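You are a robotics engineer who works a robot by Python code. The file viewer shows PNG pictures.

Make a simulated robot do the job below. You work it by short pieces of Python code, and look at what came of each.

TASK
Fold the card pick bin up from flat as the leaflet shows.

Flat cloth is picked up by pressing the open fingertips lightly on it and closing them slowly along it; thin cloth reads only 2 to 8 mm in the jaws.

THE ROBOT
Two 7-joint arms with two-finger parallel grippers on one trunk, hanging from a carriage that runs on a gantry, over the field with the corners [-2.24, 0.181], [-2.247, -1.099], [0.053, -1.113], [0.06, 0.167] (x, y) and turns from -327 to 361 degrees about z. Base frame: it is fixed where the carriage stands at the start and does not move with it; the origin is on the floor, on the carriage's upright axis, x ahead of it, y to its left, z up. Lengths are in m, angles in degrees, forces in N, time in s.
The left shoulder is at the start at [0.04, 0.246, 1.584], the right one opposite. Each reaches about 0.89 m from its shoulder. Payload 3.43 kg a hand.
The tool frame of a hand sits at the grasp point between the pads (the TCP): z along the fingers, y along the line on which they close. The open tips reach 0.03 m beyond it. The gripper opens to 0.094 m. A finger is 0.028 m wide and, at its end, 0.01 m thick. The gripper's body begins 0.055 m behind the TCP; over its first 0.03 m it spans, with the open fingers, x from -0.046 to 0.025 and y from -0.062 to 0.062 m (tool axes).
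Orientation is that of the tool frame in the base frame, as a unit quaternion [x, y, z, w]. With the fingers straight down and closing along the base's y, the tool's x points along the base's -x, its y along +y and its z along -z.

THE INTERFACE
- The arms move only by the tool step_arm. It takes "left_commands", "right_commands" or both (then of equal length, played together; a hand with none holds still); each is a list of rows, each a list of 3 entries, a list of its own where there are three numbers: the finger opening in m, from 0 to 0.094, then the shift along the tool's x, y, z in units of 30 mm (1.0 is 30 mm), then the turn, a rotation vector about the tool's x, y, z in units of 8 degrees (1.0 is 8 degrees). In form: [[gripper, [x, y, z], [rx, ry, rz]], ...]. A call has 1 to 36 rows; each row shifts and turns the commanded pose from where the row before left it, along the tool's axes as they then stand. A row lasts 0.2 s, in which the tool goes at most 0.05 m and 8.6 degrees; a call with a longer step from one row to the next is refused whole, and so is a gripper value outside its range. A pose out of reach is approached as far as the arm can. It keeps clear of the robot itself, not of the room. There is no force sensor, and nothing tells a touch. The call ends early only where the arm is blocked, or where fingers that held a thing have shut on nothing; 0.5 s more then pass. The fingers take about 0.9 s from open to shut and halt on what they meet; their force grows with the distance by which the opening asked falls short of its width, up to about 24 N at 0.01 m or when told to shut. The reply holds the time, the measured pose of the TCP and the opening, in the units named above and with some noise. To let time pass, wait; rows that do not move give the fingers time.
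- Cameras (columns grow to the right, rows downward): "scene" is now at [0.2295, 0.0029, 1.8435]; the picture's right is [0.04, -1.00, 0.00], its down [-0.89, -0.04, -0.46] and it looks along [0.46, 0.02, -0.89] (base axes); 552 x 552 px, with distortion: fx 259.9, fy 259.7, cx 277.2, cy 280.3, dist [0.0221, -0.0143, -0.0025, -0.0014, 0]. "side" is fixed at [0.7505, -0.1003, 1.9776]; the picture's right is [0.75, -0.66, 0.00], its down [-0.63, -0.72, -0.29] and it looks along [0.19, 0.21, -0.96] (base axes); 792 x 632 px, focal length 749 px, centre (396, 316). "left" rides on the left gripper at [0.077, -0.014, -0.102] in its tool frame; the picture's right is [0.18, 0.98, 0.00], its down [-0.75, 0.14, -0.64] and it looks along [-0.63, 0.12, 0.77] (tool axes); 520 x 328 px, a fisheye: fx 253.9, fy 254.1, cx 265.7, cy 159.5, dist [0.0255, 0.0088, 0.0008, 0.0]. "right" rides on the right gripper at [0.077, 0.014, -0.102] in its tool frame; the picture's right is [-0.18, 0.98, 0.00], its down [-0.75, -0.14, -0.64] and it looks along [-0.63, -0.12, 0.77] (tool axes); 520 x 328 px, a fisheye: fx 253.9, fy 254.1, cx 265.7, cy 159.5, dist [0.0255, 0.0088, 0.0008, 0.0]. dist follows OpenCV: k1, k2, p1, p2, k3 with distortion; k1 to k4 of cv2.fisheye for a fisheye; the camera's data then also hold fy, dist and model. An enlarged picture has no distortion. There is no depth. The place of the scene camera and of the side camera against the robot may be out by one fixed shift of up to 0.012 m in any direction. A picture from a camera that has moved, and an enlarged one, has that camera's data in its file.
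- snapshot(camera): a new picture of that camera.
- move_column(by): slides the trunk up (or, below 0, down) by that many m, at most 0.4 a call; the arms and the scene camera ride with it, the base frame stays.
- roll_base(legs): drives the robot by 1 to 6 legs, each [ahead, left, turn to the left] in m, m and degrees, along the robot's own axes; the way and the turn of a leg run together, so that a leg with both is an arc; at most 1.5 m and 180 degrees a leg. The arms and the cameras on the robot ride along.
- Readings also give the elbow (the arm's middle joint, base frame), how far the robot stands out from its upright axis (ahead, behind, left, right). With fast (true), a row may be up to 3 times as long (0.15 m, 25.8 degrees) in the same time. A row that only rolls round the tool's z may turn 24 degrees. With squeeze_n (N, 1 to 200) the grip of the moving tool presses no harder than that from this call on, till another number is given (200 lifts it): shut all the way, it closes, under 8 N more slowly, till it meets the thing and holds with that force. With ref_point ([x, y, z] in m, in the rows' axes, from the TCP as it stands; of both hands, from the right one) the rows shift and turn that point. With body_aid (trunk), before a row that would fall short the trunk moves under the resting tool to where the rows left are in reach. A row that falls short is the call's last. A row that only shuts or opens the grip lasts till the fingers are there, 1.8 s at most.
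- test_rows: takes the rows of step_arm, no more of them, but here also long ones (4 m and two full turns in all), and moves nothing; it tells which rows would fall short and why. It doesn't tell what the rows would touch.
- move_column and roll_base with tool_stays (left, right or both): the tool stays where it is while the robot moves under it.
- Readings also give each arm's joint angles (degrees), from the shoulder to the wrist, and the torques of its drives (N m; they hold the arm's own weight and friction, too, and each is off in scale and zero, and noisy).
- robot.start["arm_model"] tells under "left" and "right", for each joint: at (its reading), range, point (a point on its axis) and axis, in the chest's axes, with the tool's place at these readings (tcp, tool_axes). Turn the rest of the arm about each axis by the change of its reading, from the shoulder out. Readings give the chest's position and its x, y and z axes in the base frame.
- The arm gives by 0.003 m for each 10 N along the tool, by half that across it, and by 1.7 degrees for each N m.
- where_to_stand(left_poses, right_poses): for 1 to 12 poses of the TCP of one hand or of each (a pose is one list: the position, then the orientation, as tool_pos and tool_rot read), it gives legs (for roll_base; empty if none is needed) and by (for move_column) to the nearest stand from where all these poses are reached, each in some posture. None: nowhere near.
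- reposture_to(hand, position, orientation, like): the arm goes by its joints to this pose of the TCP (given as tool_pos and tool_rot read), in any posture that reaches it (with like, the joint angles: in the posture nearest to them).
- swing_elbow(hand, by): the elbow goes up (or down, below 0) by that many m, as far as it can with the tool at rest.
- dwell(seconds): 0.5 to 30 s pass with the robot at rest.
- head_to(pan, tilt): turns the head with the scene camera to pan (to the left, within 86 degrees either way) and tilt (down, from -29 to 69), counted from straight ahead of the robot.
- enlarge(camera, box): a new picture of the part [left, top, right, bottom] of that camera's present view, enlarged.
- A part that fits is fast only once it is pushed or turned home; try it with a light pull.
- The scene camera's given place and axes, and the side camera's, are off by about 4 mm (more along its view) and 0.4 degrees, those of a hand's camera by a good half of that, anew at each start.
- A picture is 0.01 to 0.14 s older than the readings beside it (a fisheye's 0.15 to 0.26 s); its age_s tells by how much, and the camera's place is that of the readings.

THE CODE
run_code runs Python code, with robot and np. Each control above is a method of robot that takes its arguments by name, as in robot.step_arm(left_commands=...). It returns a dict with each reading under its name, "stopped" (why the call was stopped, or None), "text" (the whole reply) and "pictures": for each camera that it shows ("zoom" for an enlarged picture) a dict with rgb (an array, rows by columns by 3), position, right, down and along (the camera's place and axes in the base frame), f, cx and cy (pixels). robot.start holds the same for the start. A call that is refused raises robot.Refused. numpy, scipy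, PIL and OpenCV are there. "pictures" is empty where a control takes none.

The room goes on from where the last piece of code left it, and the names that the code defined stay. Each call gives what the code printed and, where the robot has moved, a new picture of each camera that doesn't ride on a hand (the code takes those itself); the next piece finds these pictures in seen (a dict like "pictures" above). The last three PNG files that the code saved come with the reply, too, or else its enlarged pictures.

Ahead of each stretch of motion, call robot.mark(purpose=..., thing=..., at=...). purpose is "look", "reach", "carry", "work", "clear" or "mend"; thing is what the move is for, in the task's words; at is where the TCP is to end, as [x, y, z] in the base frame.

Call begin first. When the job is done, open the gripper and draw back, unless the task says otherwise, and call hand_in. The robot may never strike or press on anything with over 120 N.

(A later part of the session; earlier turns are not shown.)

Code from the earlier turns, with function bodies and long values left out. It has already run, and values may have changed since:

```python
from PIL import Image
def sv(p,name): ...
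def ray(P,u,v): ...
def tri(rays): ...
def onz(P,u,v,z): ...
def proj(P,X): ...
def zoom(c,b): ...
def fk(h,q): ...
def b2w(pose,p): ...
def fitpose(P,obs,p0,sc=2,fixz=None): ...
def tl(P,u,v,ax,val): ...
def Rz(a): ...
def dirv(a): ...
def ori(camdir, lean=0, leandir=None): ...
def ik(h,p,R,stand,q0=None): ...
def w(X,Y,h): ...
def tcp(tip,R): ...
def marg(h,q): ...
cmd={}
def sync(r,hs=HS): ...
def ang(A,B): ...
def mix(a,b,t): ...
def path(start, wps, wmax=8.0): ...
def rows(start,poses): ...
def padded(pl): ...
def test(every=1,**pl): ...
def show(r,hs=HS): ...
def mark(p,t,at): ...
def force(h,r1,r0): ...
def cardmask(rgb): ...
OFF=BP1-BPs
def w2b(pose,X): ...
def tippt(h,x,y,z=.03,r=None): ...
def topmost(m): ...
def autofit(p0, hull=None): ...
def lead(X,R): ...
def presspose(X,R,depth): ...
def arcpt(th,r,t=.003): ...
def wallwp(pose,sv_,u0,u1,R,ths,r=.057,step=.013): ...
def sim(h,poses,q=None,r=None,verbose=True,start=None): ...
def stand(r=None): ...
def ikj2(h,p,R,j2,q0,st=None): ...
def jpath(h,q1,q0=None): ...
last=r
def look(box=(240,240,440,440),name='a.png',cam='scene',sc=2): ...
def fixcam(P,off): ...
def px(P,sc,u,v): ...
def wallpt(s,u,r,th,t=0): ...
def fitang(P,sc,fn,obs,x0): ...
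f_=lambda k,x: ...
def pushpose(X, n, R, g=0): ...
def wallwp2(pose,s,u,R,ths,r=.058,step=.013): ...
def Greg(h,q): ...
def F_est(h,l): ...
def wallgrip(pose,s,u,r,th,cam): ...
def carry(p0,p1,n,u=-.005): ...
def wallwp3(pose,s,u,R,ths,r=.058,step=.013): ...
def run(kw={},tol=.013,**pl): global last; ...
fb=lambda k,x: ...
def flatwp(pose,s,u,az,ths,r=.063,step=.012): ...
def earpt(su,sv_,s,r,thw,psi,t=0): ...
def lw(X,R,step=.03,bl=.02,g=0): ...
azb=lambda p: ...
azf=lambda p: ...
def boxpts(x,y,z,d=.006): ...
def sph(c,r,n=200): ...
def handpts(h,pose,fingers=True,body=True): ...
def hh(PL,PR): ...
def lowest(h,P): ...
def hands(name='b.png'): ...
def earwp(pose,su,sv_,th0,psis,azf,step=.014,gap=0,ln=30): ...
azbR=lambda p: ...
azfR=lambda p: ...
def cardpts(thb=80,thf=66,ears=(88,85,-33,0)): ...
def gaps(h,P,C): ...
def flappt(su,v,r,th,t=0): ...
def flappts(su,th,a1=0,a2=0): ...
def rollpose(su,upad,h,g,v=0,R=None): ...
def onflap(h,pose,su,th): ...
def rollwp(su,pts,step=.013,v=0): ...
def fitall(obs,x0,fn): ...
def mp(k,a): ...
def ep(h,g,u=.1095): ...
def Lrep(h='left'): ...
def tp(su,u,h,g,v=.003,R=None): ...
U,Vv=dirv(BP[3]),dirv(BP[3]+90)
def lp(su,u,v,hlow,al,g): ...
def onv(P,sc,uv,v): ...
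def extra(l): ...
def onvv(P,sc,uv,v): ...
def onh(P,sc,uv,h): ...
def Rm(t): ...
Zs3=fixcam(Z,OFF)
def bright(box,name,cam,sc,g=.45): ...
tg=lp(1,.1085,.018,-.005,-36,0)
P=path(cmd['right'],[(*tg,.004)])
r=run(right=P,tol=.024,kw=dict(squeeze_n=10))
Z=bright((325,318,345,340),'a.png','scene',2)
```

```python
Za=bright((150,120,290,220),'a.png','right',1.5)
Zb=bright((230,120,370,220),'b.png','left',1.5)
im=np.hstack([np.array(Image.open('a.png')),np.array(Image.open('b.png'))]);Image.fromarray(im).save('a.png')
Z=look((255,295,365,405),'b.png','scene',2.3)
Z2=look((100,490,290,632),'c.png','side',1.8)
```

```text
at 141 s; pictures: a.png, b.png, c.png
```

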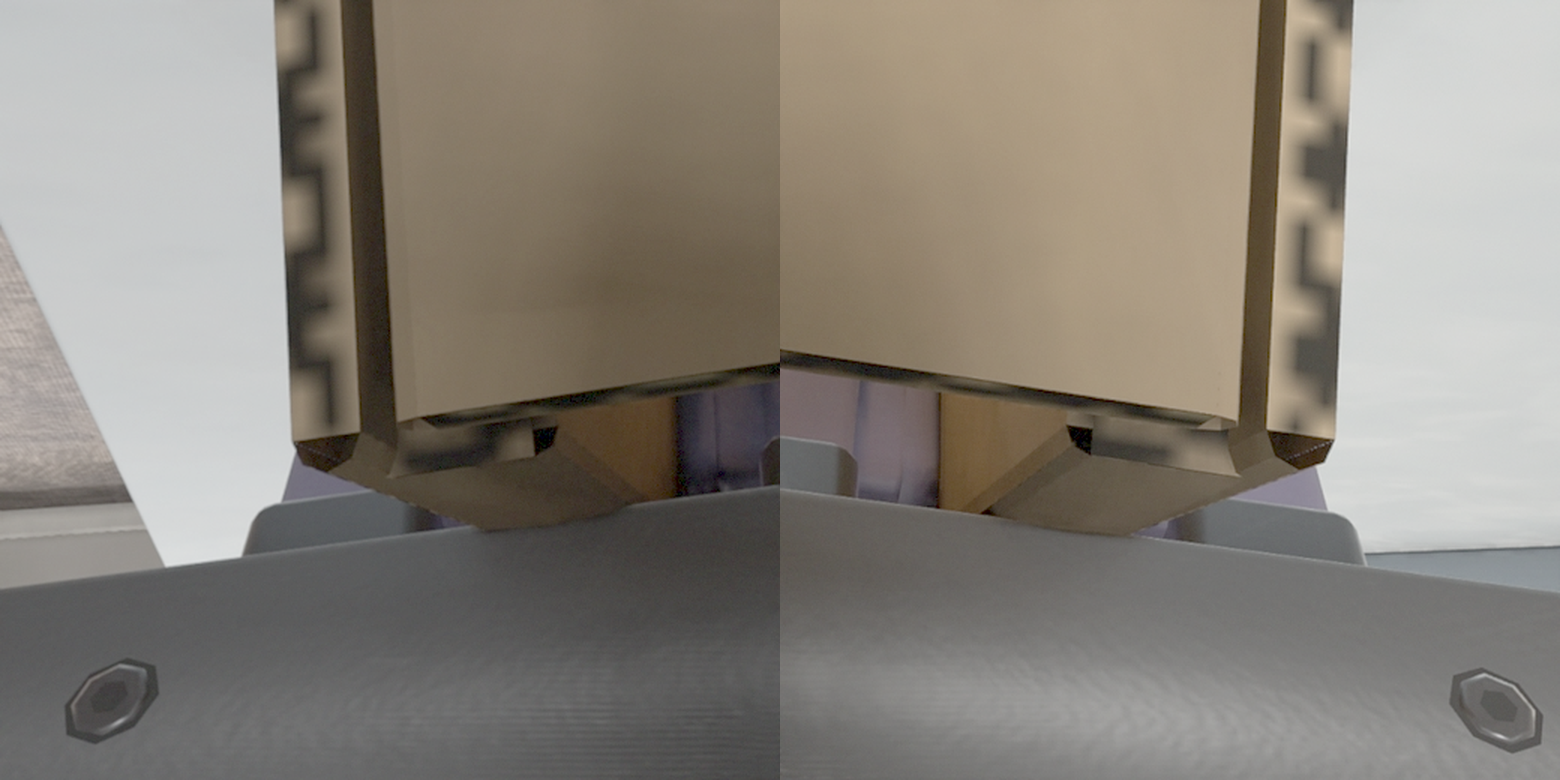

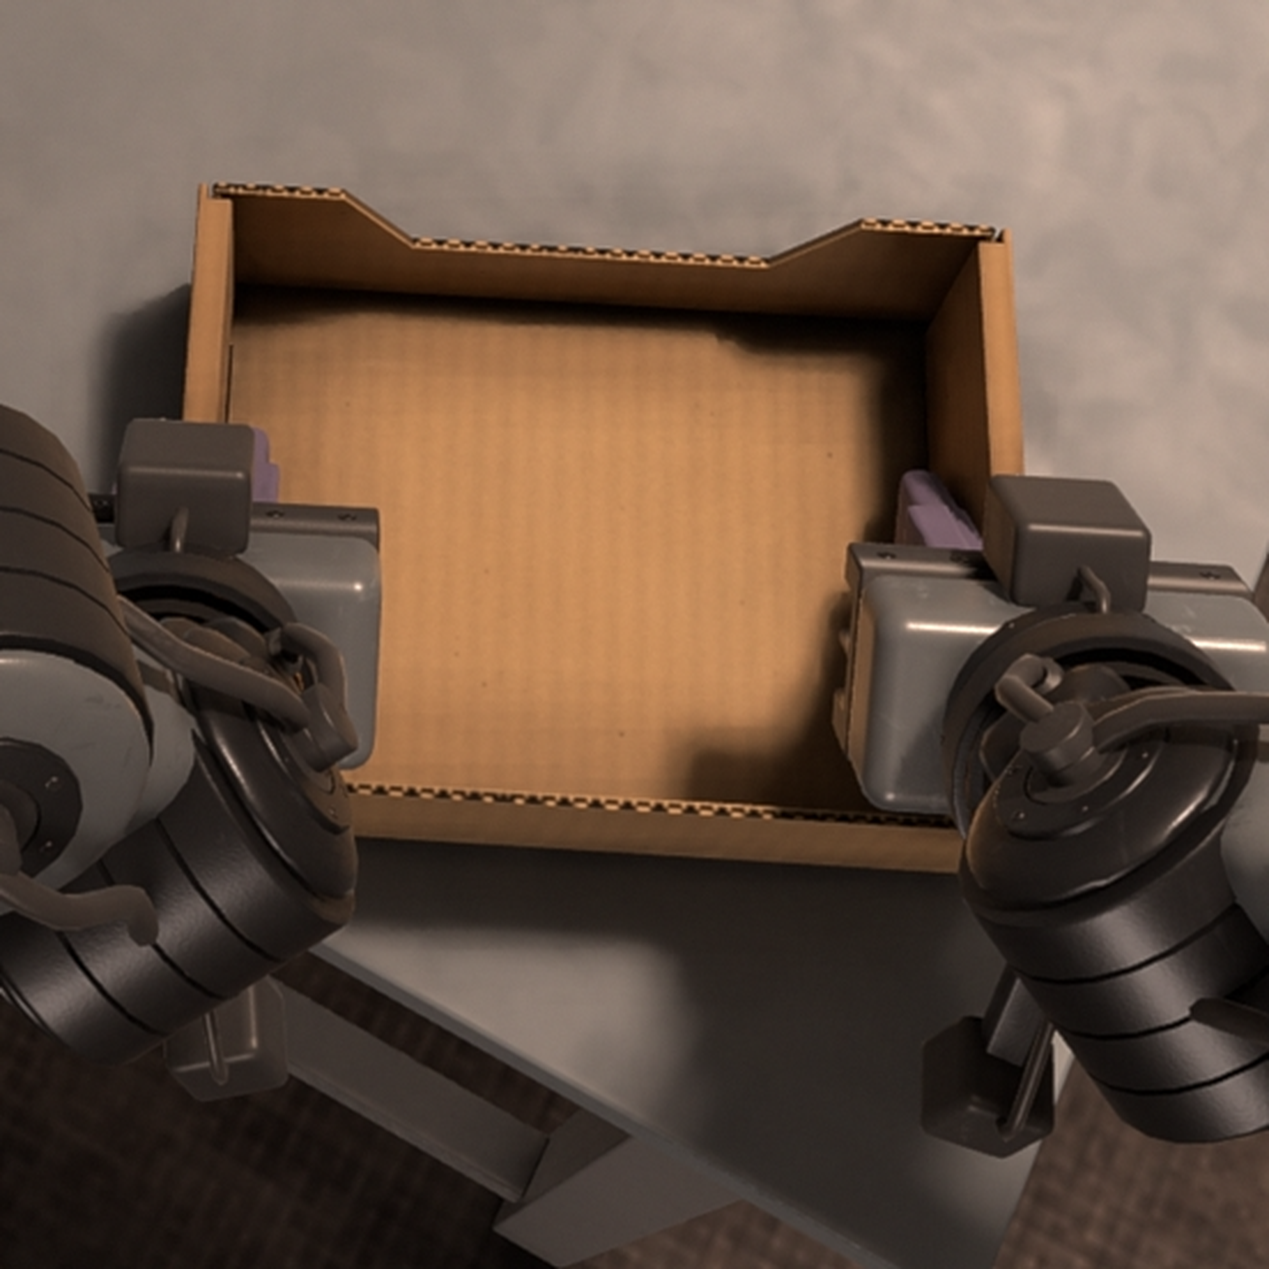

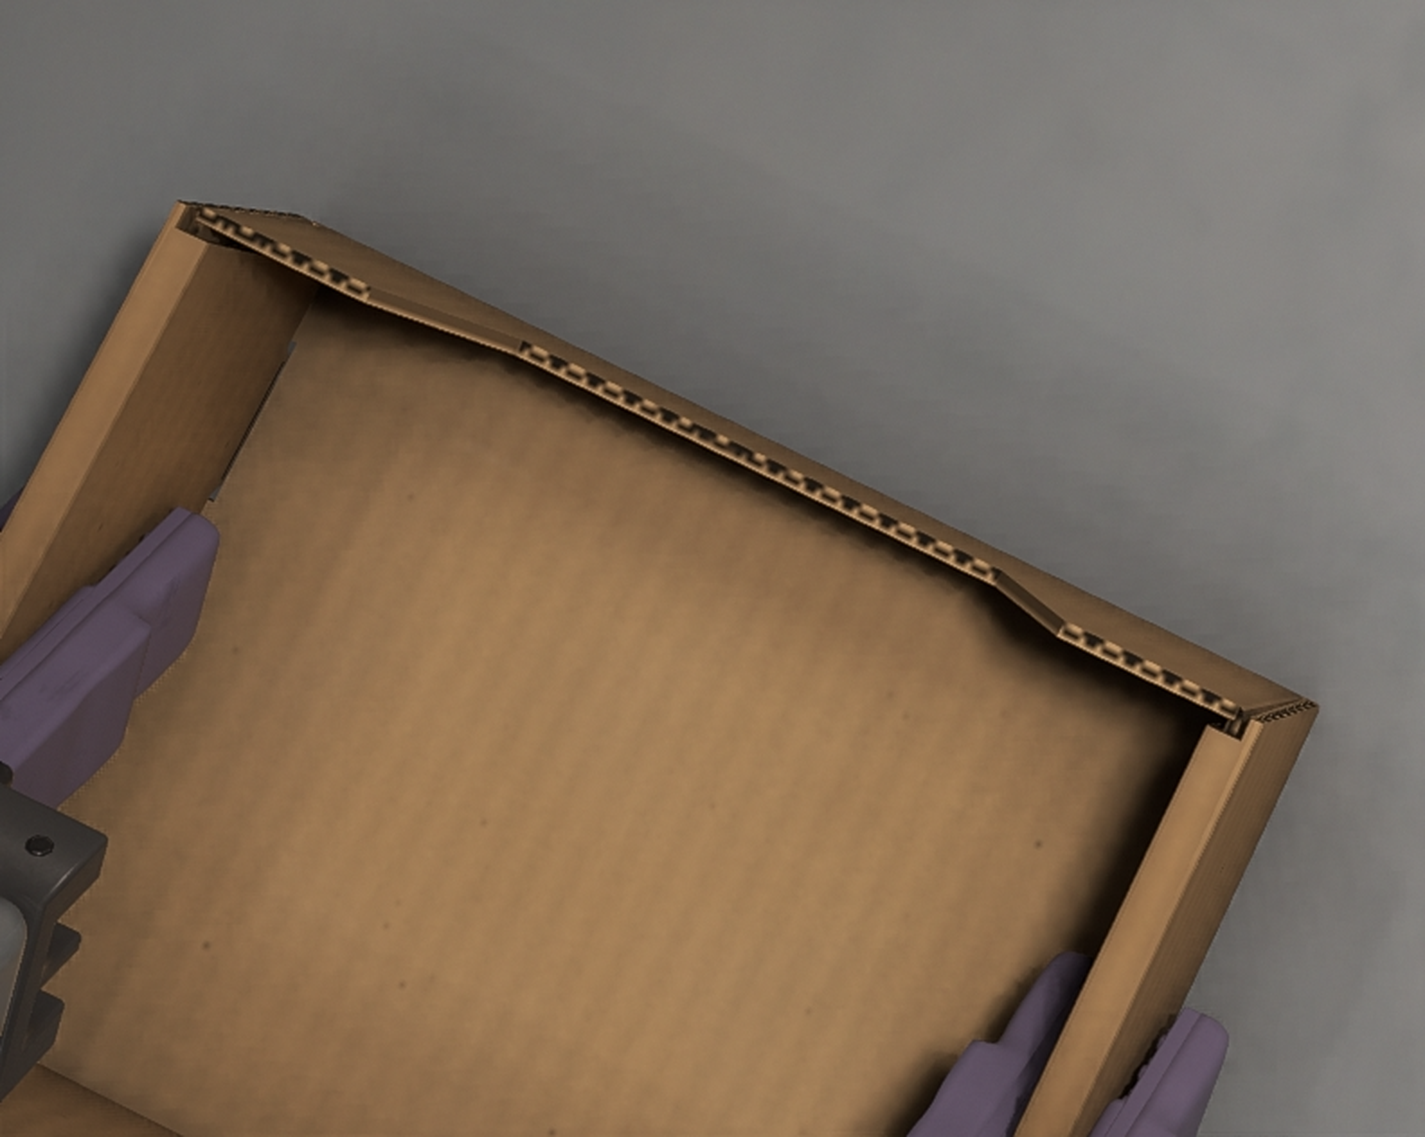

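```python
dv=.055
SL=path(cmd['left'],[(*lp(-1,.1068,.018,.008,-36,0),.0021,0)])[:3]
SR=path(cmd['right'],[(*lp(1,.1068,.0175,.008,-36,0),.0046,0)])[:3]
assert len(SL)==len(SR)==3
for t in (.15,.4,.65,.87,1):
    SL.append(lp(-1,.1068,.018+dv*t,.008,-36,0));SR.append(lp(1,.1068,.0175+dv*t,.008,-36,0))
def away(su,s):
    o=[(s[0],s[1],.034)]
    return o+path(o[0],[(*lp(su,.1068,.018+dv-.02,.115,-36,.04),.025,.025),(*lp(su,.185,.018+dv-.06,.19,-30,.06),.032,0)])
AL=away(-1,SL[-1]);AR=away(1,SR[-1])
test(left=SL+AL,right=SR+AR)
o=sim('left',SL+AL,verbose=False);Rc=np.array(last['chest axes']).T;pc=np.array(last['chest position'])
print('left elbow',(Rc@fk('left',o[-1])[2][3]+pc).round(3),o[-1].round(0))
C=np.vstack([cardpts(90,90,(90,90,90,90)),flappts(1,90,90,90)+.003*U,flappts(-1,90,90,90)-.003*U])+dv*Vv
gaps('left',AL,C);gaps('right',AR,C)
mark('carry','folded bin, in from the table edge',SR[-1][0])
r=run(left=SL,right=SR);Lrep();Lrep('right')
```

```text
17 rows: every row is in reach
left elbow [0.165 0.423 1.33 ] [ 70.  34. -90. 119. -83. -50. 171.]
left card gap [0.001 0.014 0.014 0.016 0.034 0.055 0.075 0.097 0.121]
right card gap [0.001 0.014 0.014 0.016 0.034 0.055 0.075 0.097 0.121]
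t 143.4 stopped None chest [0.0528, -0.0823, 1.4307]
left [0.4853, 0.1623, 0.8949] err mm [ 1.1 -2.2  1.4] deg 0.48 grip 0.0136 
   q [62.1, 15.5, -111.4, 83.4, -33.2, -54.1, 139.4] tau [17.57, 0.52, 5.41, 0.87, 0.21, -0.5, -0.06]
right [0.5715, -0.0288, 0.895] err mm [-2.4  0.5  1.5] deg 0.71 grip 0.0137 
   q [66.0, 35.8, -118.8, 95.2, -18.7, -49.6, 128.8] tau [16.22, 1.15, 7.9, 2.11, 0.88, -0.86, 0.17]
   F(uvh) {'left': array([-1.7,  3.8, -6.6]), 'right': array([0.7, 1.5, 0.4])}
left pads [array([-0.1109,  0.073 ,  0.0172]), array([-0.0973,  0.0729,  0.0173])]
right pads [array([0.0986, 0.0703, 0.0173]), array([0.1123, 0.0702, 0.0173])]
at 143 s; pictures: scene, side
```

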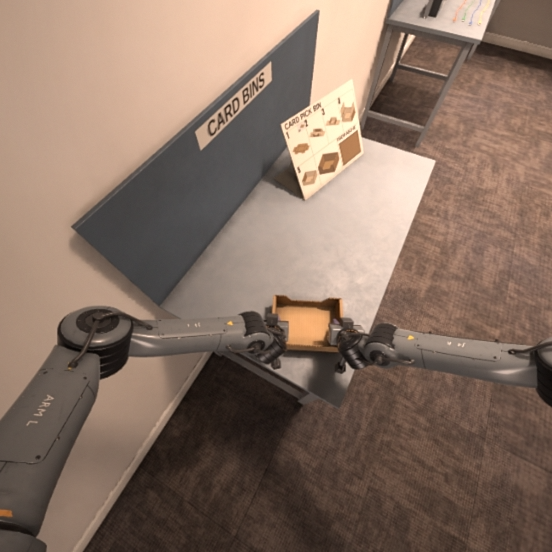

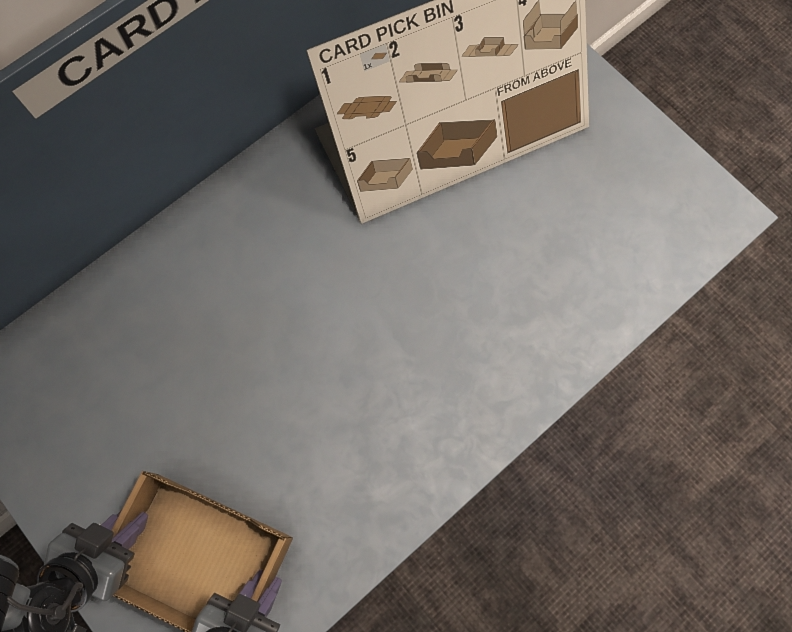

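```python
def away(su,s):
    o=[(s[0],s[1],.036)]
    return o+path(o[0],[(*lp(su,.1068,.018+dv-.015,.115,-36,.045),.025,.025),(*lp(su,.185,.018+dv-.045,.19,-38,.08),.032,0)])
AL=away(-1,cmd['left']);AR=away(1,cmd['right'])
test(left=AL,right=AR)
o=sim('left',AL,verbose=False);print('left elbow',(Rc@fk('left',o[-1])[2][3]+pc).round(3),o[-1].round(0))
mark('clear','folded bin',AR[-1][0])
r=run(left=AL,right=AR);print(r['left_elbow'],extra(r))
Z=look((255,275,360,375),'a.png','scene',2.3)
Z2=look((85,455,310,632),'b.png','side',1.8)
Z3=look((300,0,600,230),'c.png','side',1.6)
```

```text
9 rows: every row is in reach
left elbow [0.159 0.419 1.309] [ 65.  33. -88. 119. -84. -61. 170.]
t 146.4 stopped None chest [0.0524, -0.0831, 1.4298]
left [0.4096, 0.2157, 1.0742] err mm [-0.  -0.4 -1. ] deg 0.33 grip 0.0798 
   q [65.4, 33.7, -87.3, 119.4, -83.3, -60.6, 169.7] tau [17.29, 0.41, 7.28, 2.59, 0.08, -0.55, -0.07]
right [0.5632, -0.1214, 1.0765] err mm [-2.6 -2.1  1.3] deg 0.3 grip 0.0803 
   q [79.6, 63.5, -108.0, 129.2, -44.5, -52.7, 137.2] tau [12.46, 0.69, 8.8, 2.65, 0.53, -0.62, 0.19]
   F(uvh) {'left': array([-0.7,  1.9, -2.8]), 'right': array([-0. ,  0.7, -0.2])}
[0.1541, 0.4198, 1.3042] []
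at 146 s; pictures: scene, side, a.png, b.png, c.png
```

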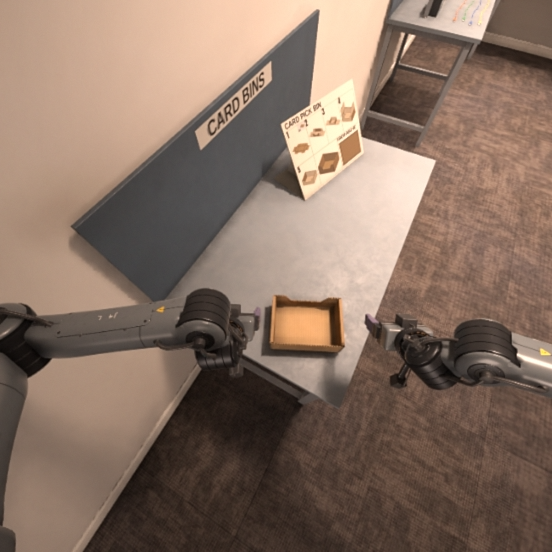

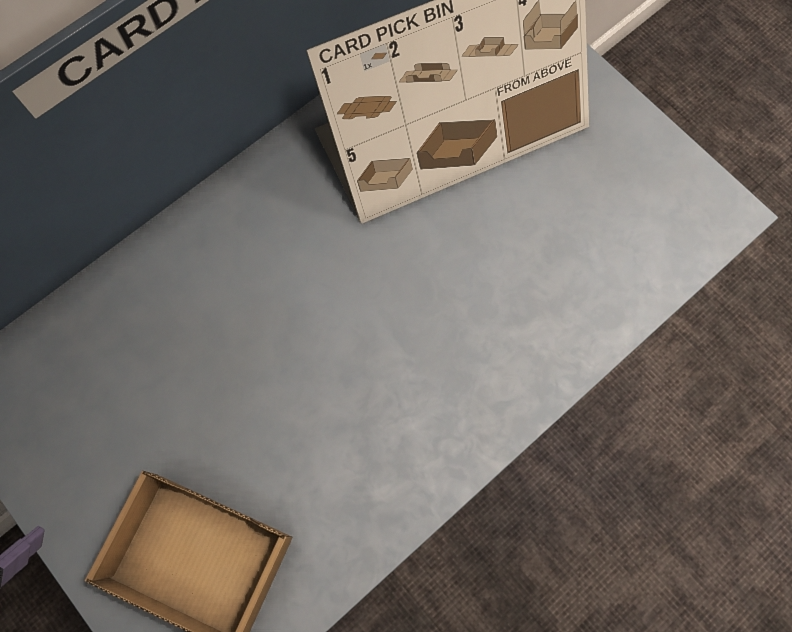

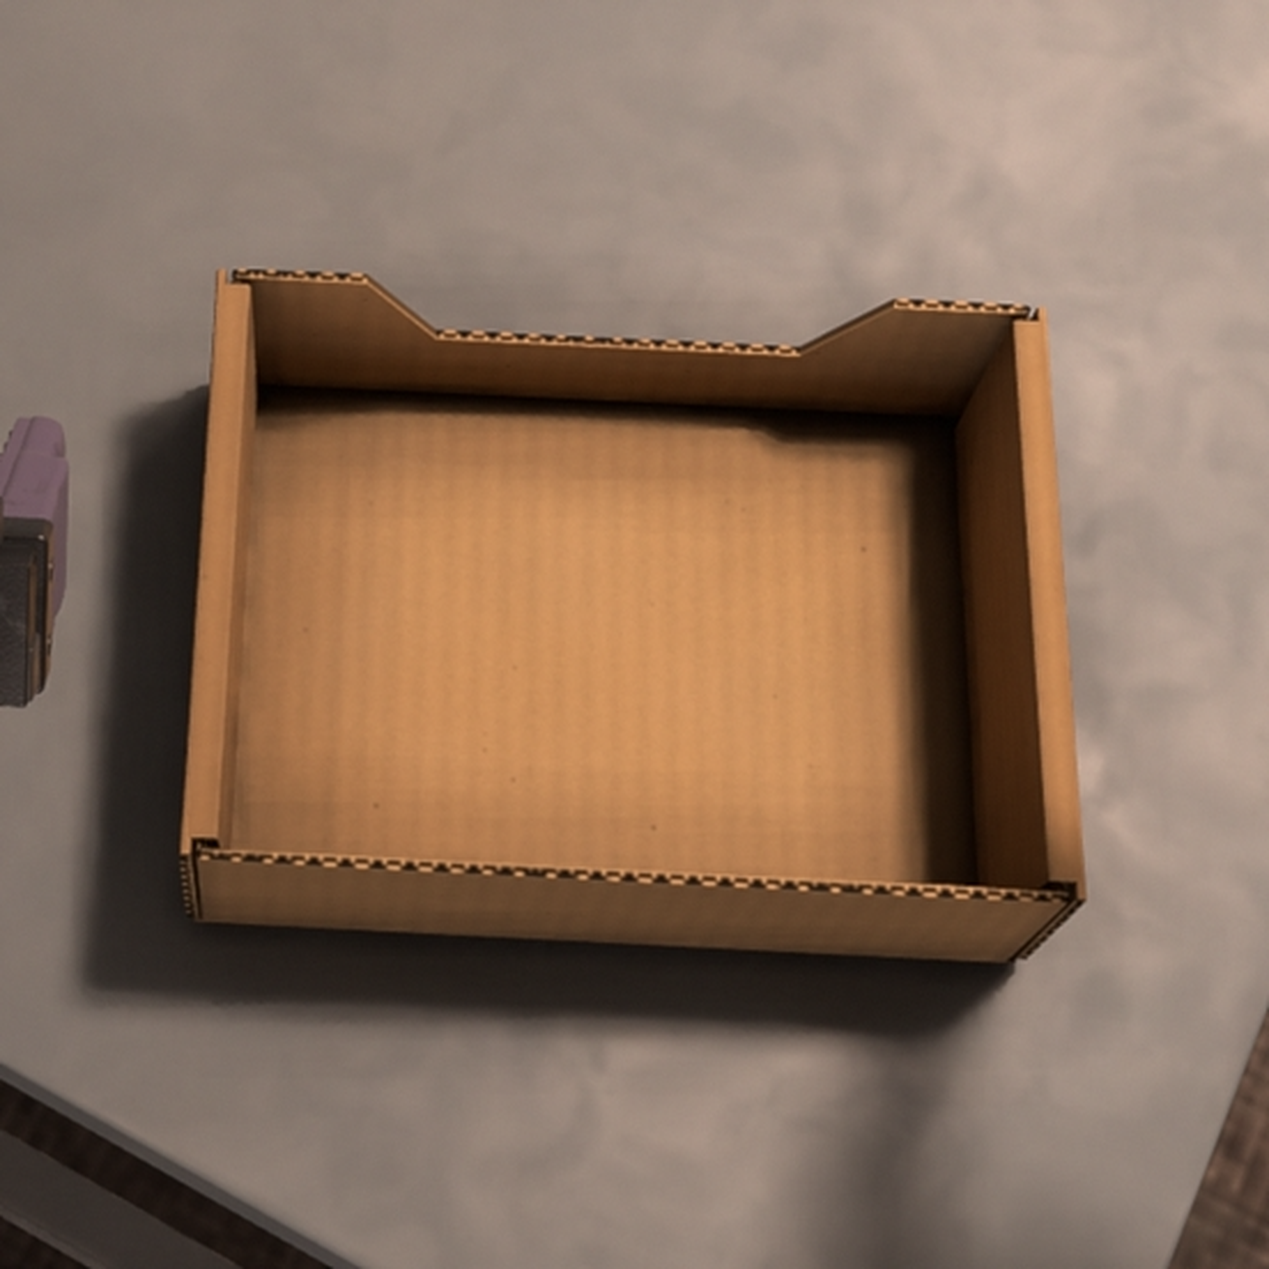

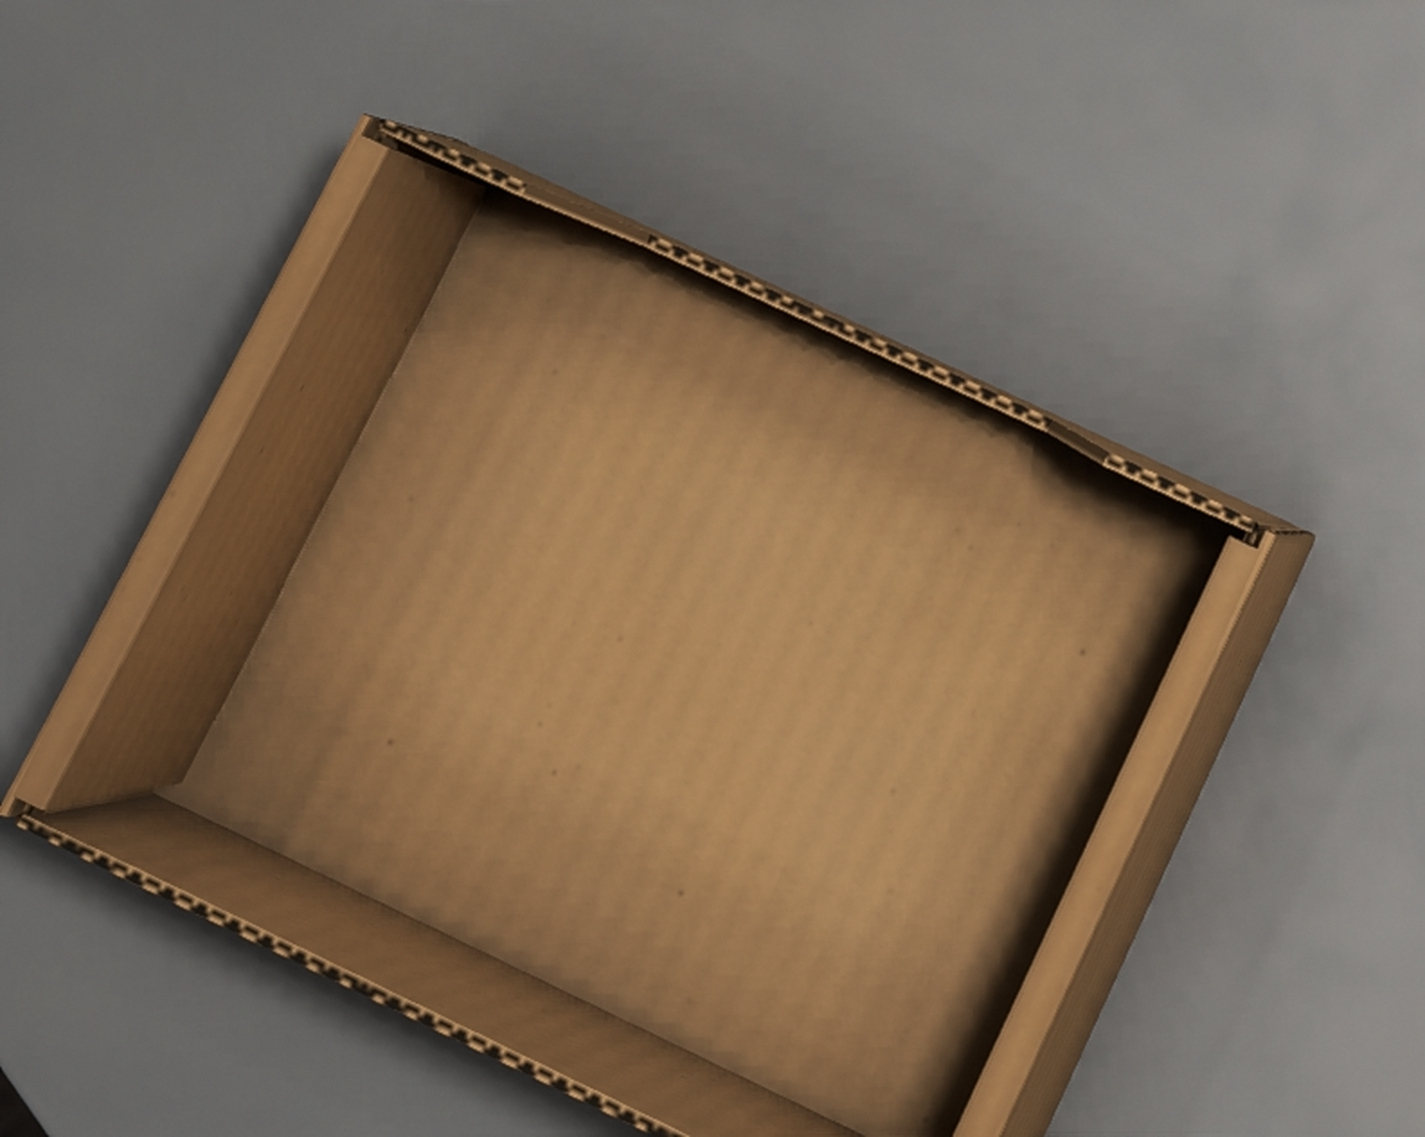

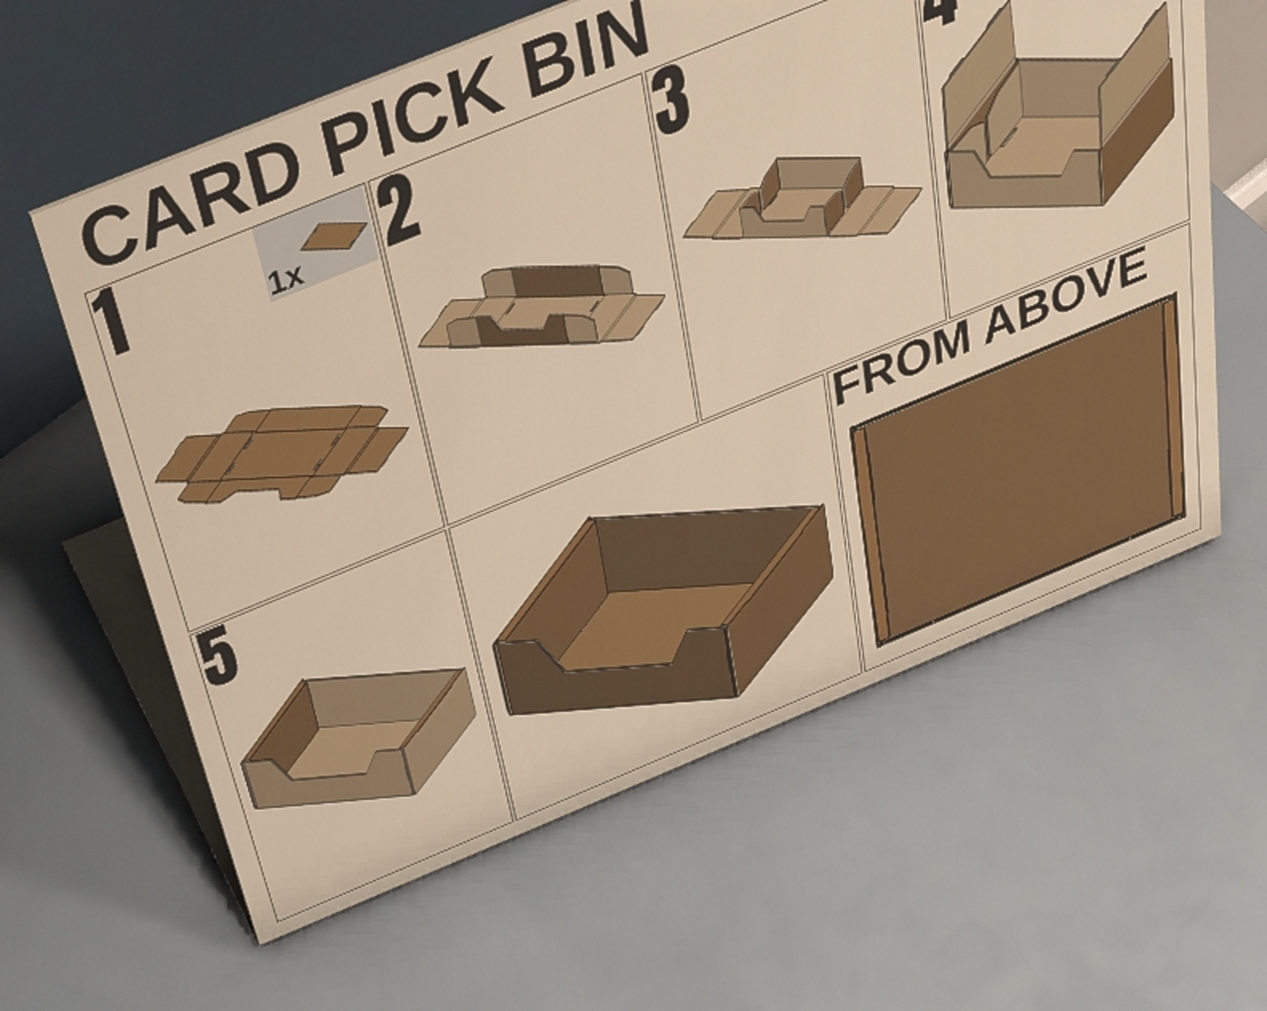

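```python
robot.dwell(seconds=3)
Zb=bright((255,275,360,375),'a.png','scene',2.3,.6)
Z2b=look((85,455,310,632),'b.png','side',1.8)
import cv2
def g(a): 
    a=cv2.GaussianBlur(a.astype(np.float32).mean(2),(0,0),1.2);return a/a.mean()
print('largest change',np.abs(g(Z2b['rgb'])-g(Z2['rgb'])).max(),np.abs(g(Zb['rgb'])-g(Z['rgb'])).max())
```

```text
largest change 0.012476444 0.09657088
at 149 s; pictures: scene, side, a.png, b.png
```

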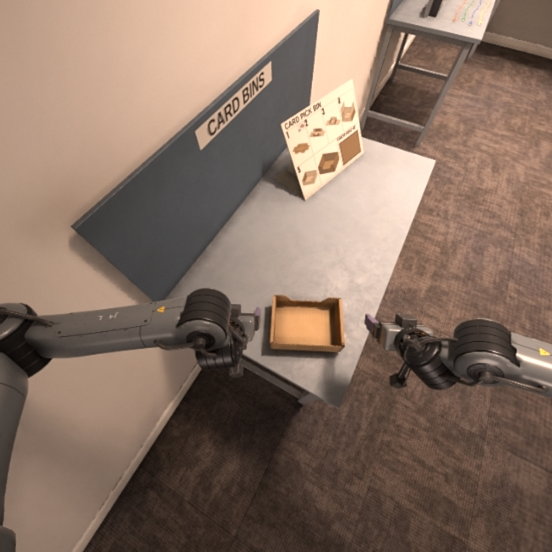

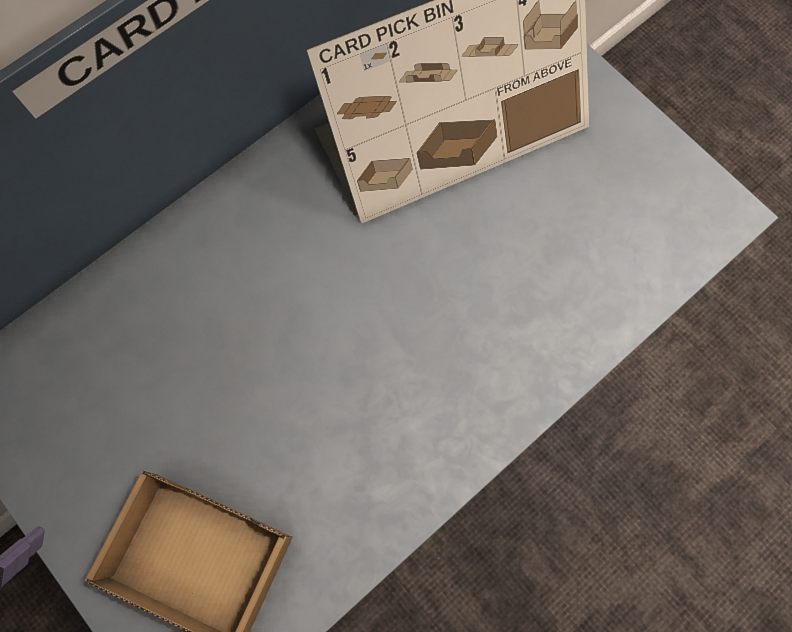

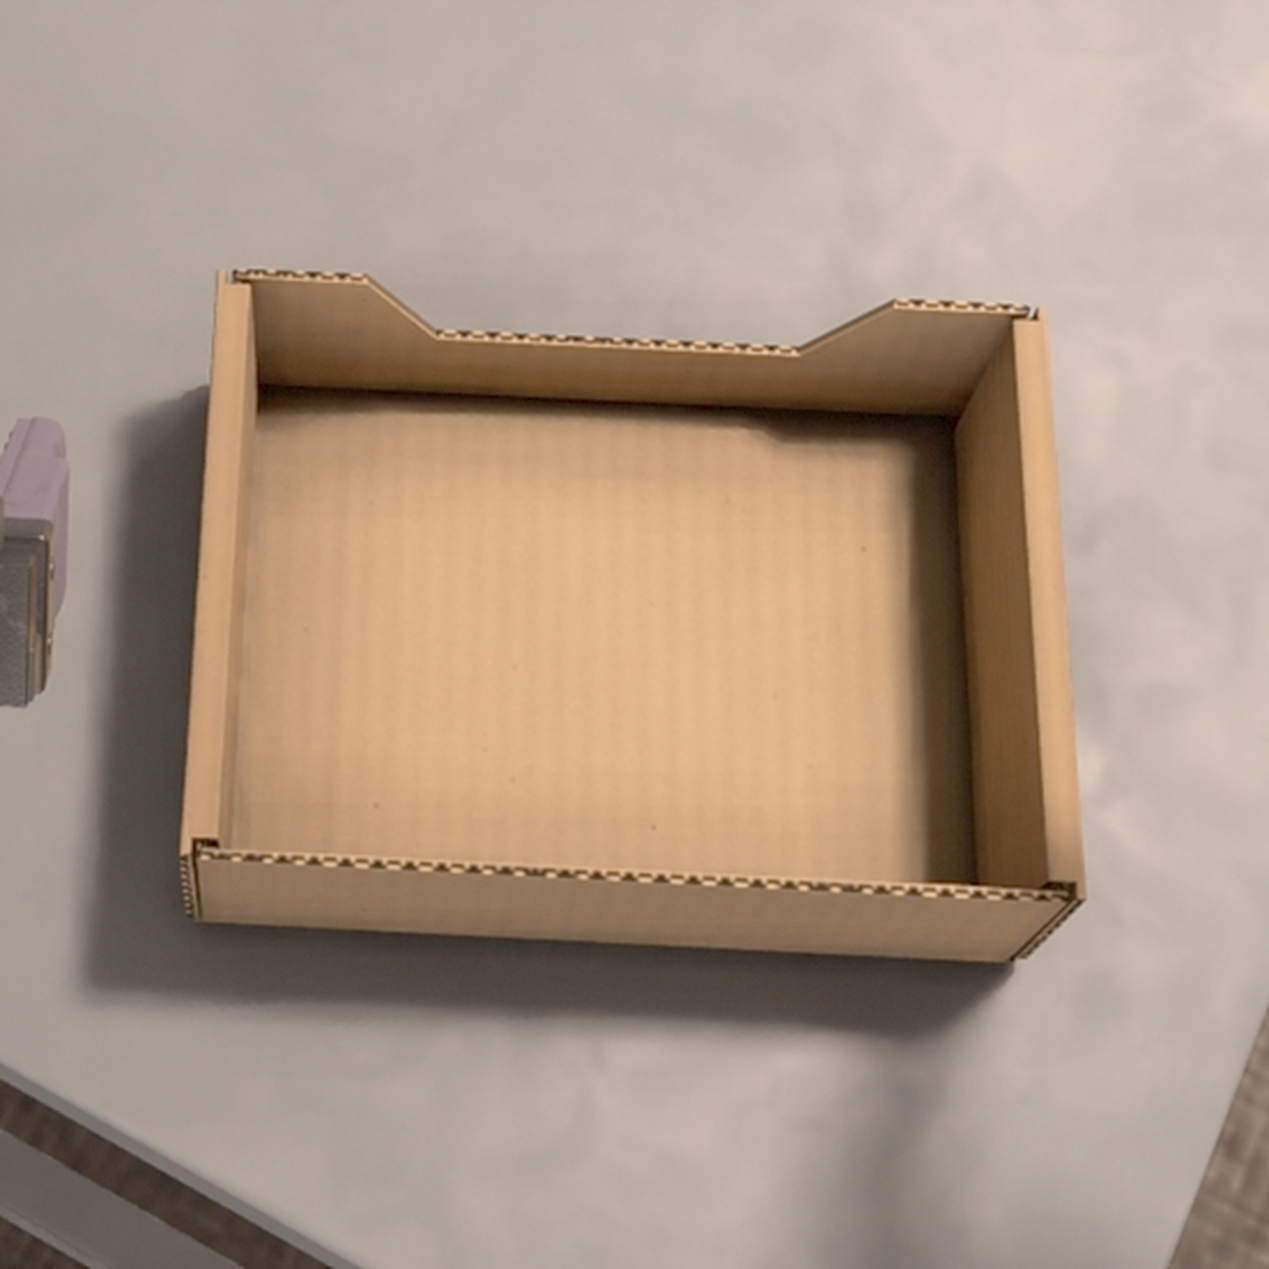

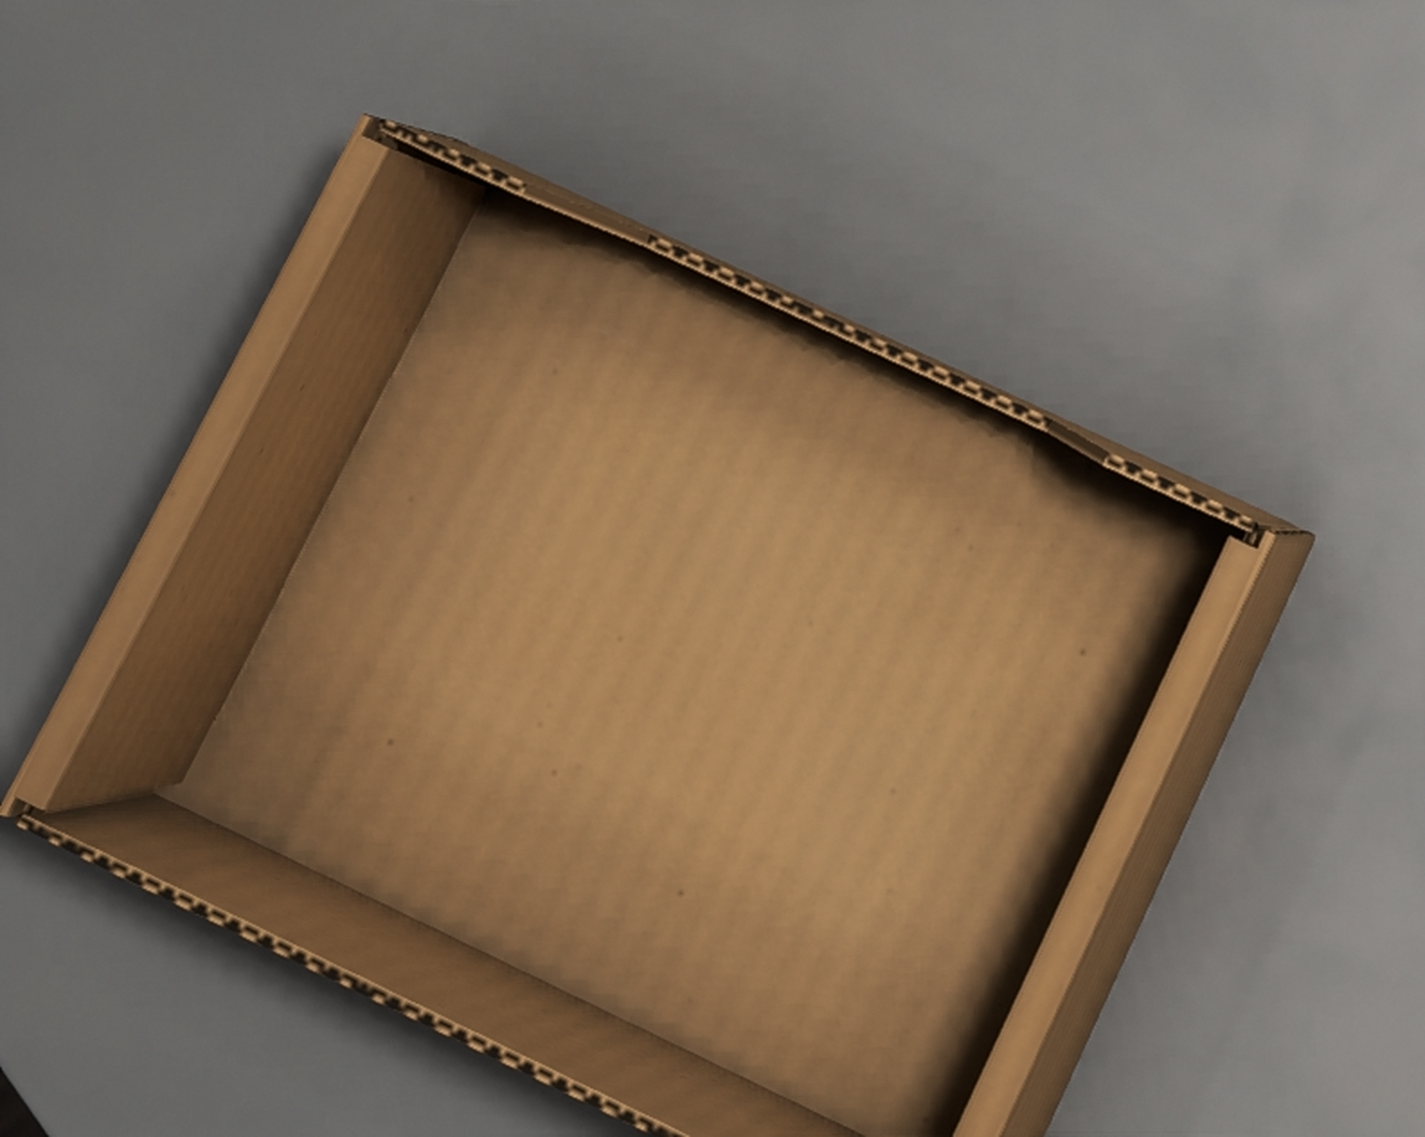

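Request:
hand_in()

```text
Handed in.
```

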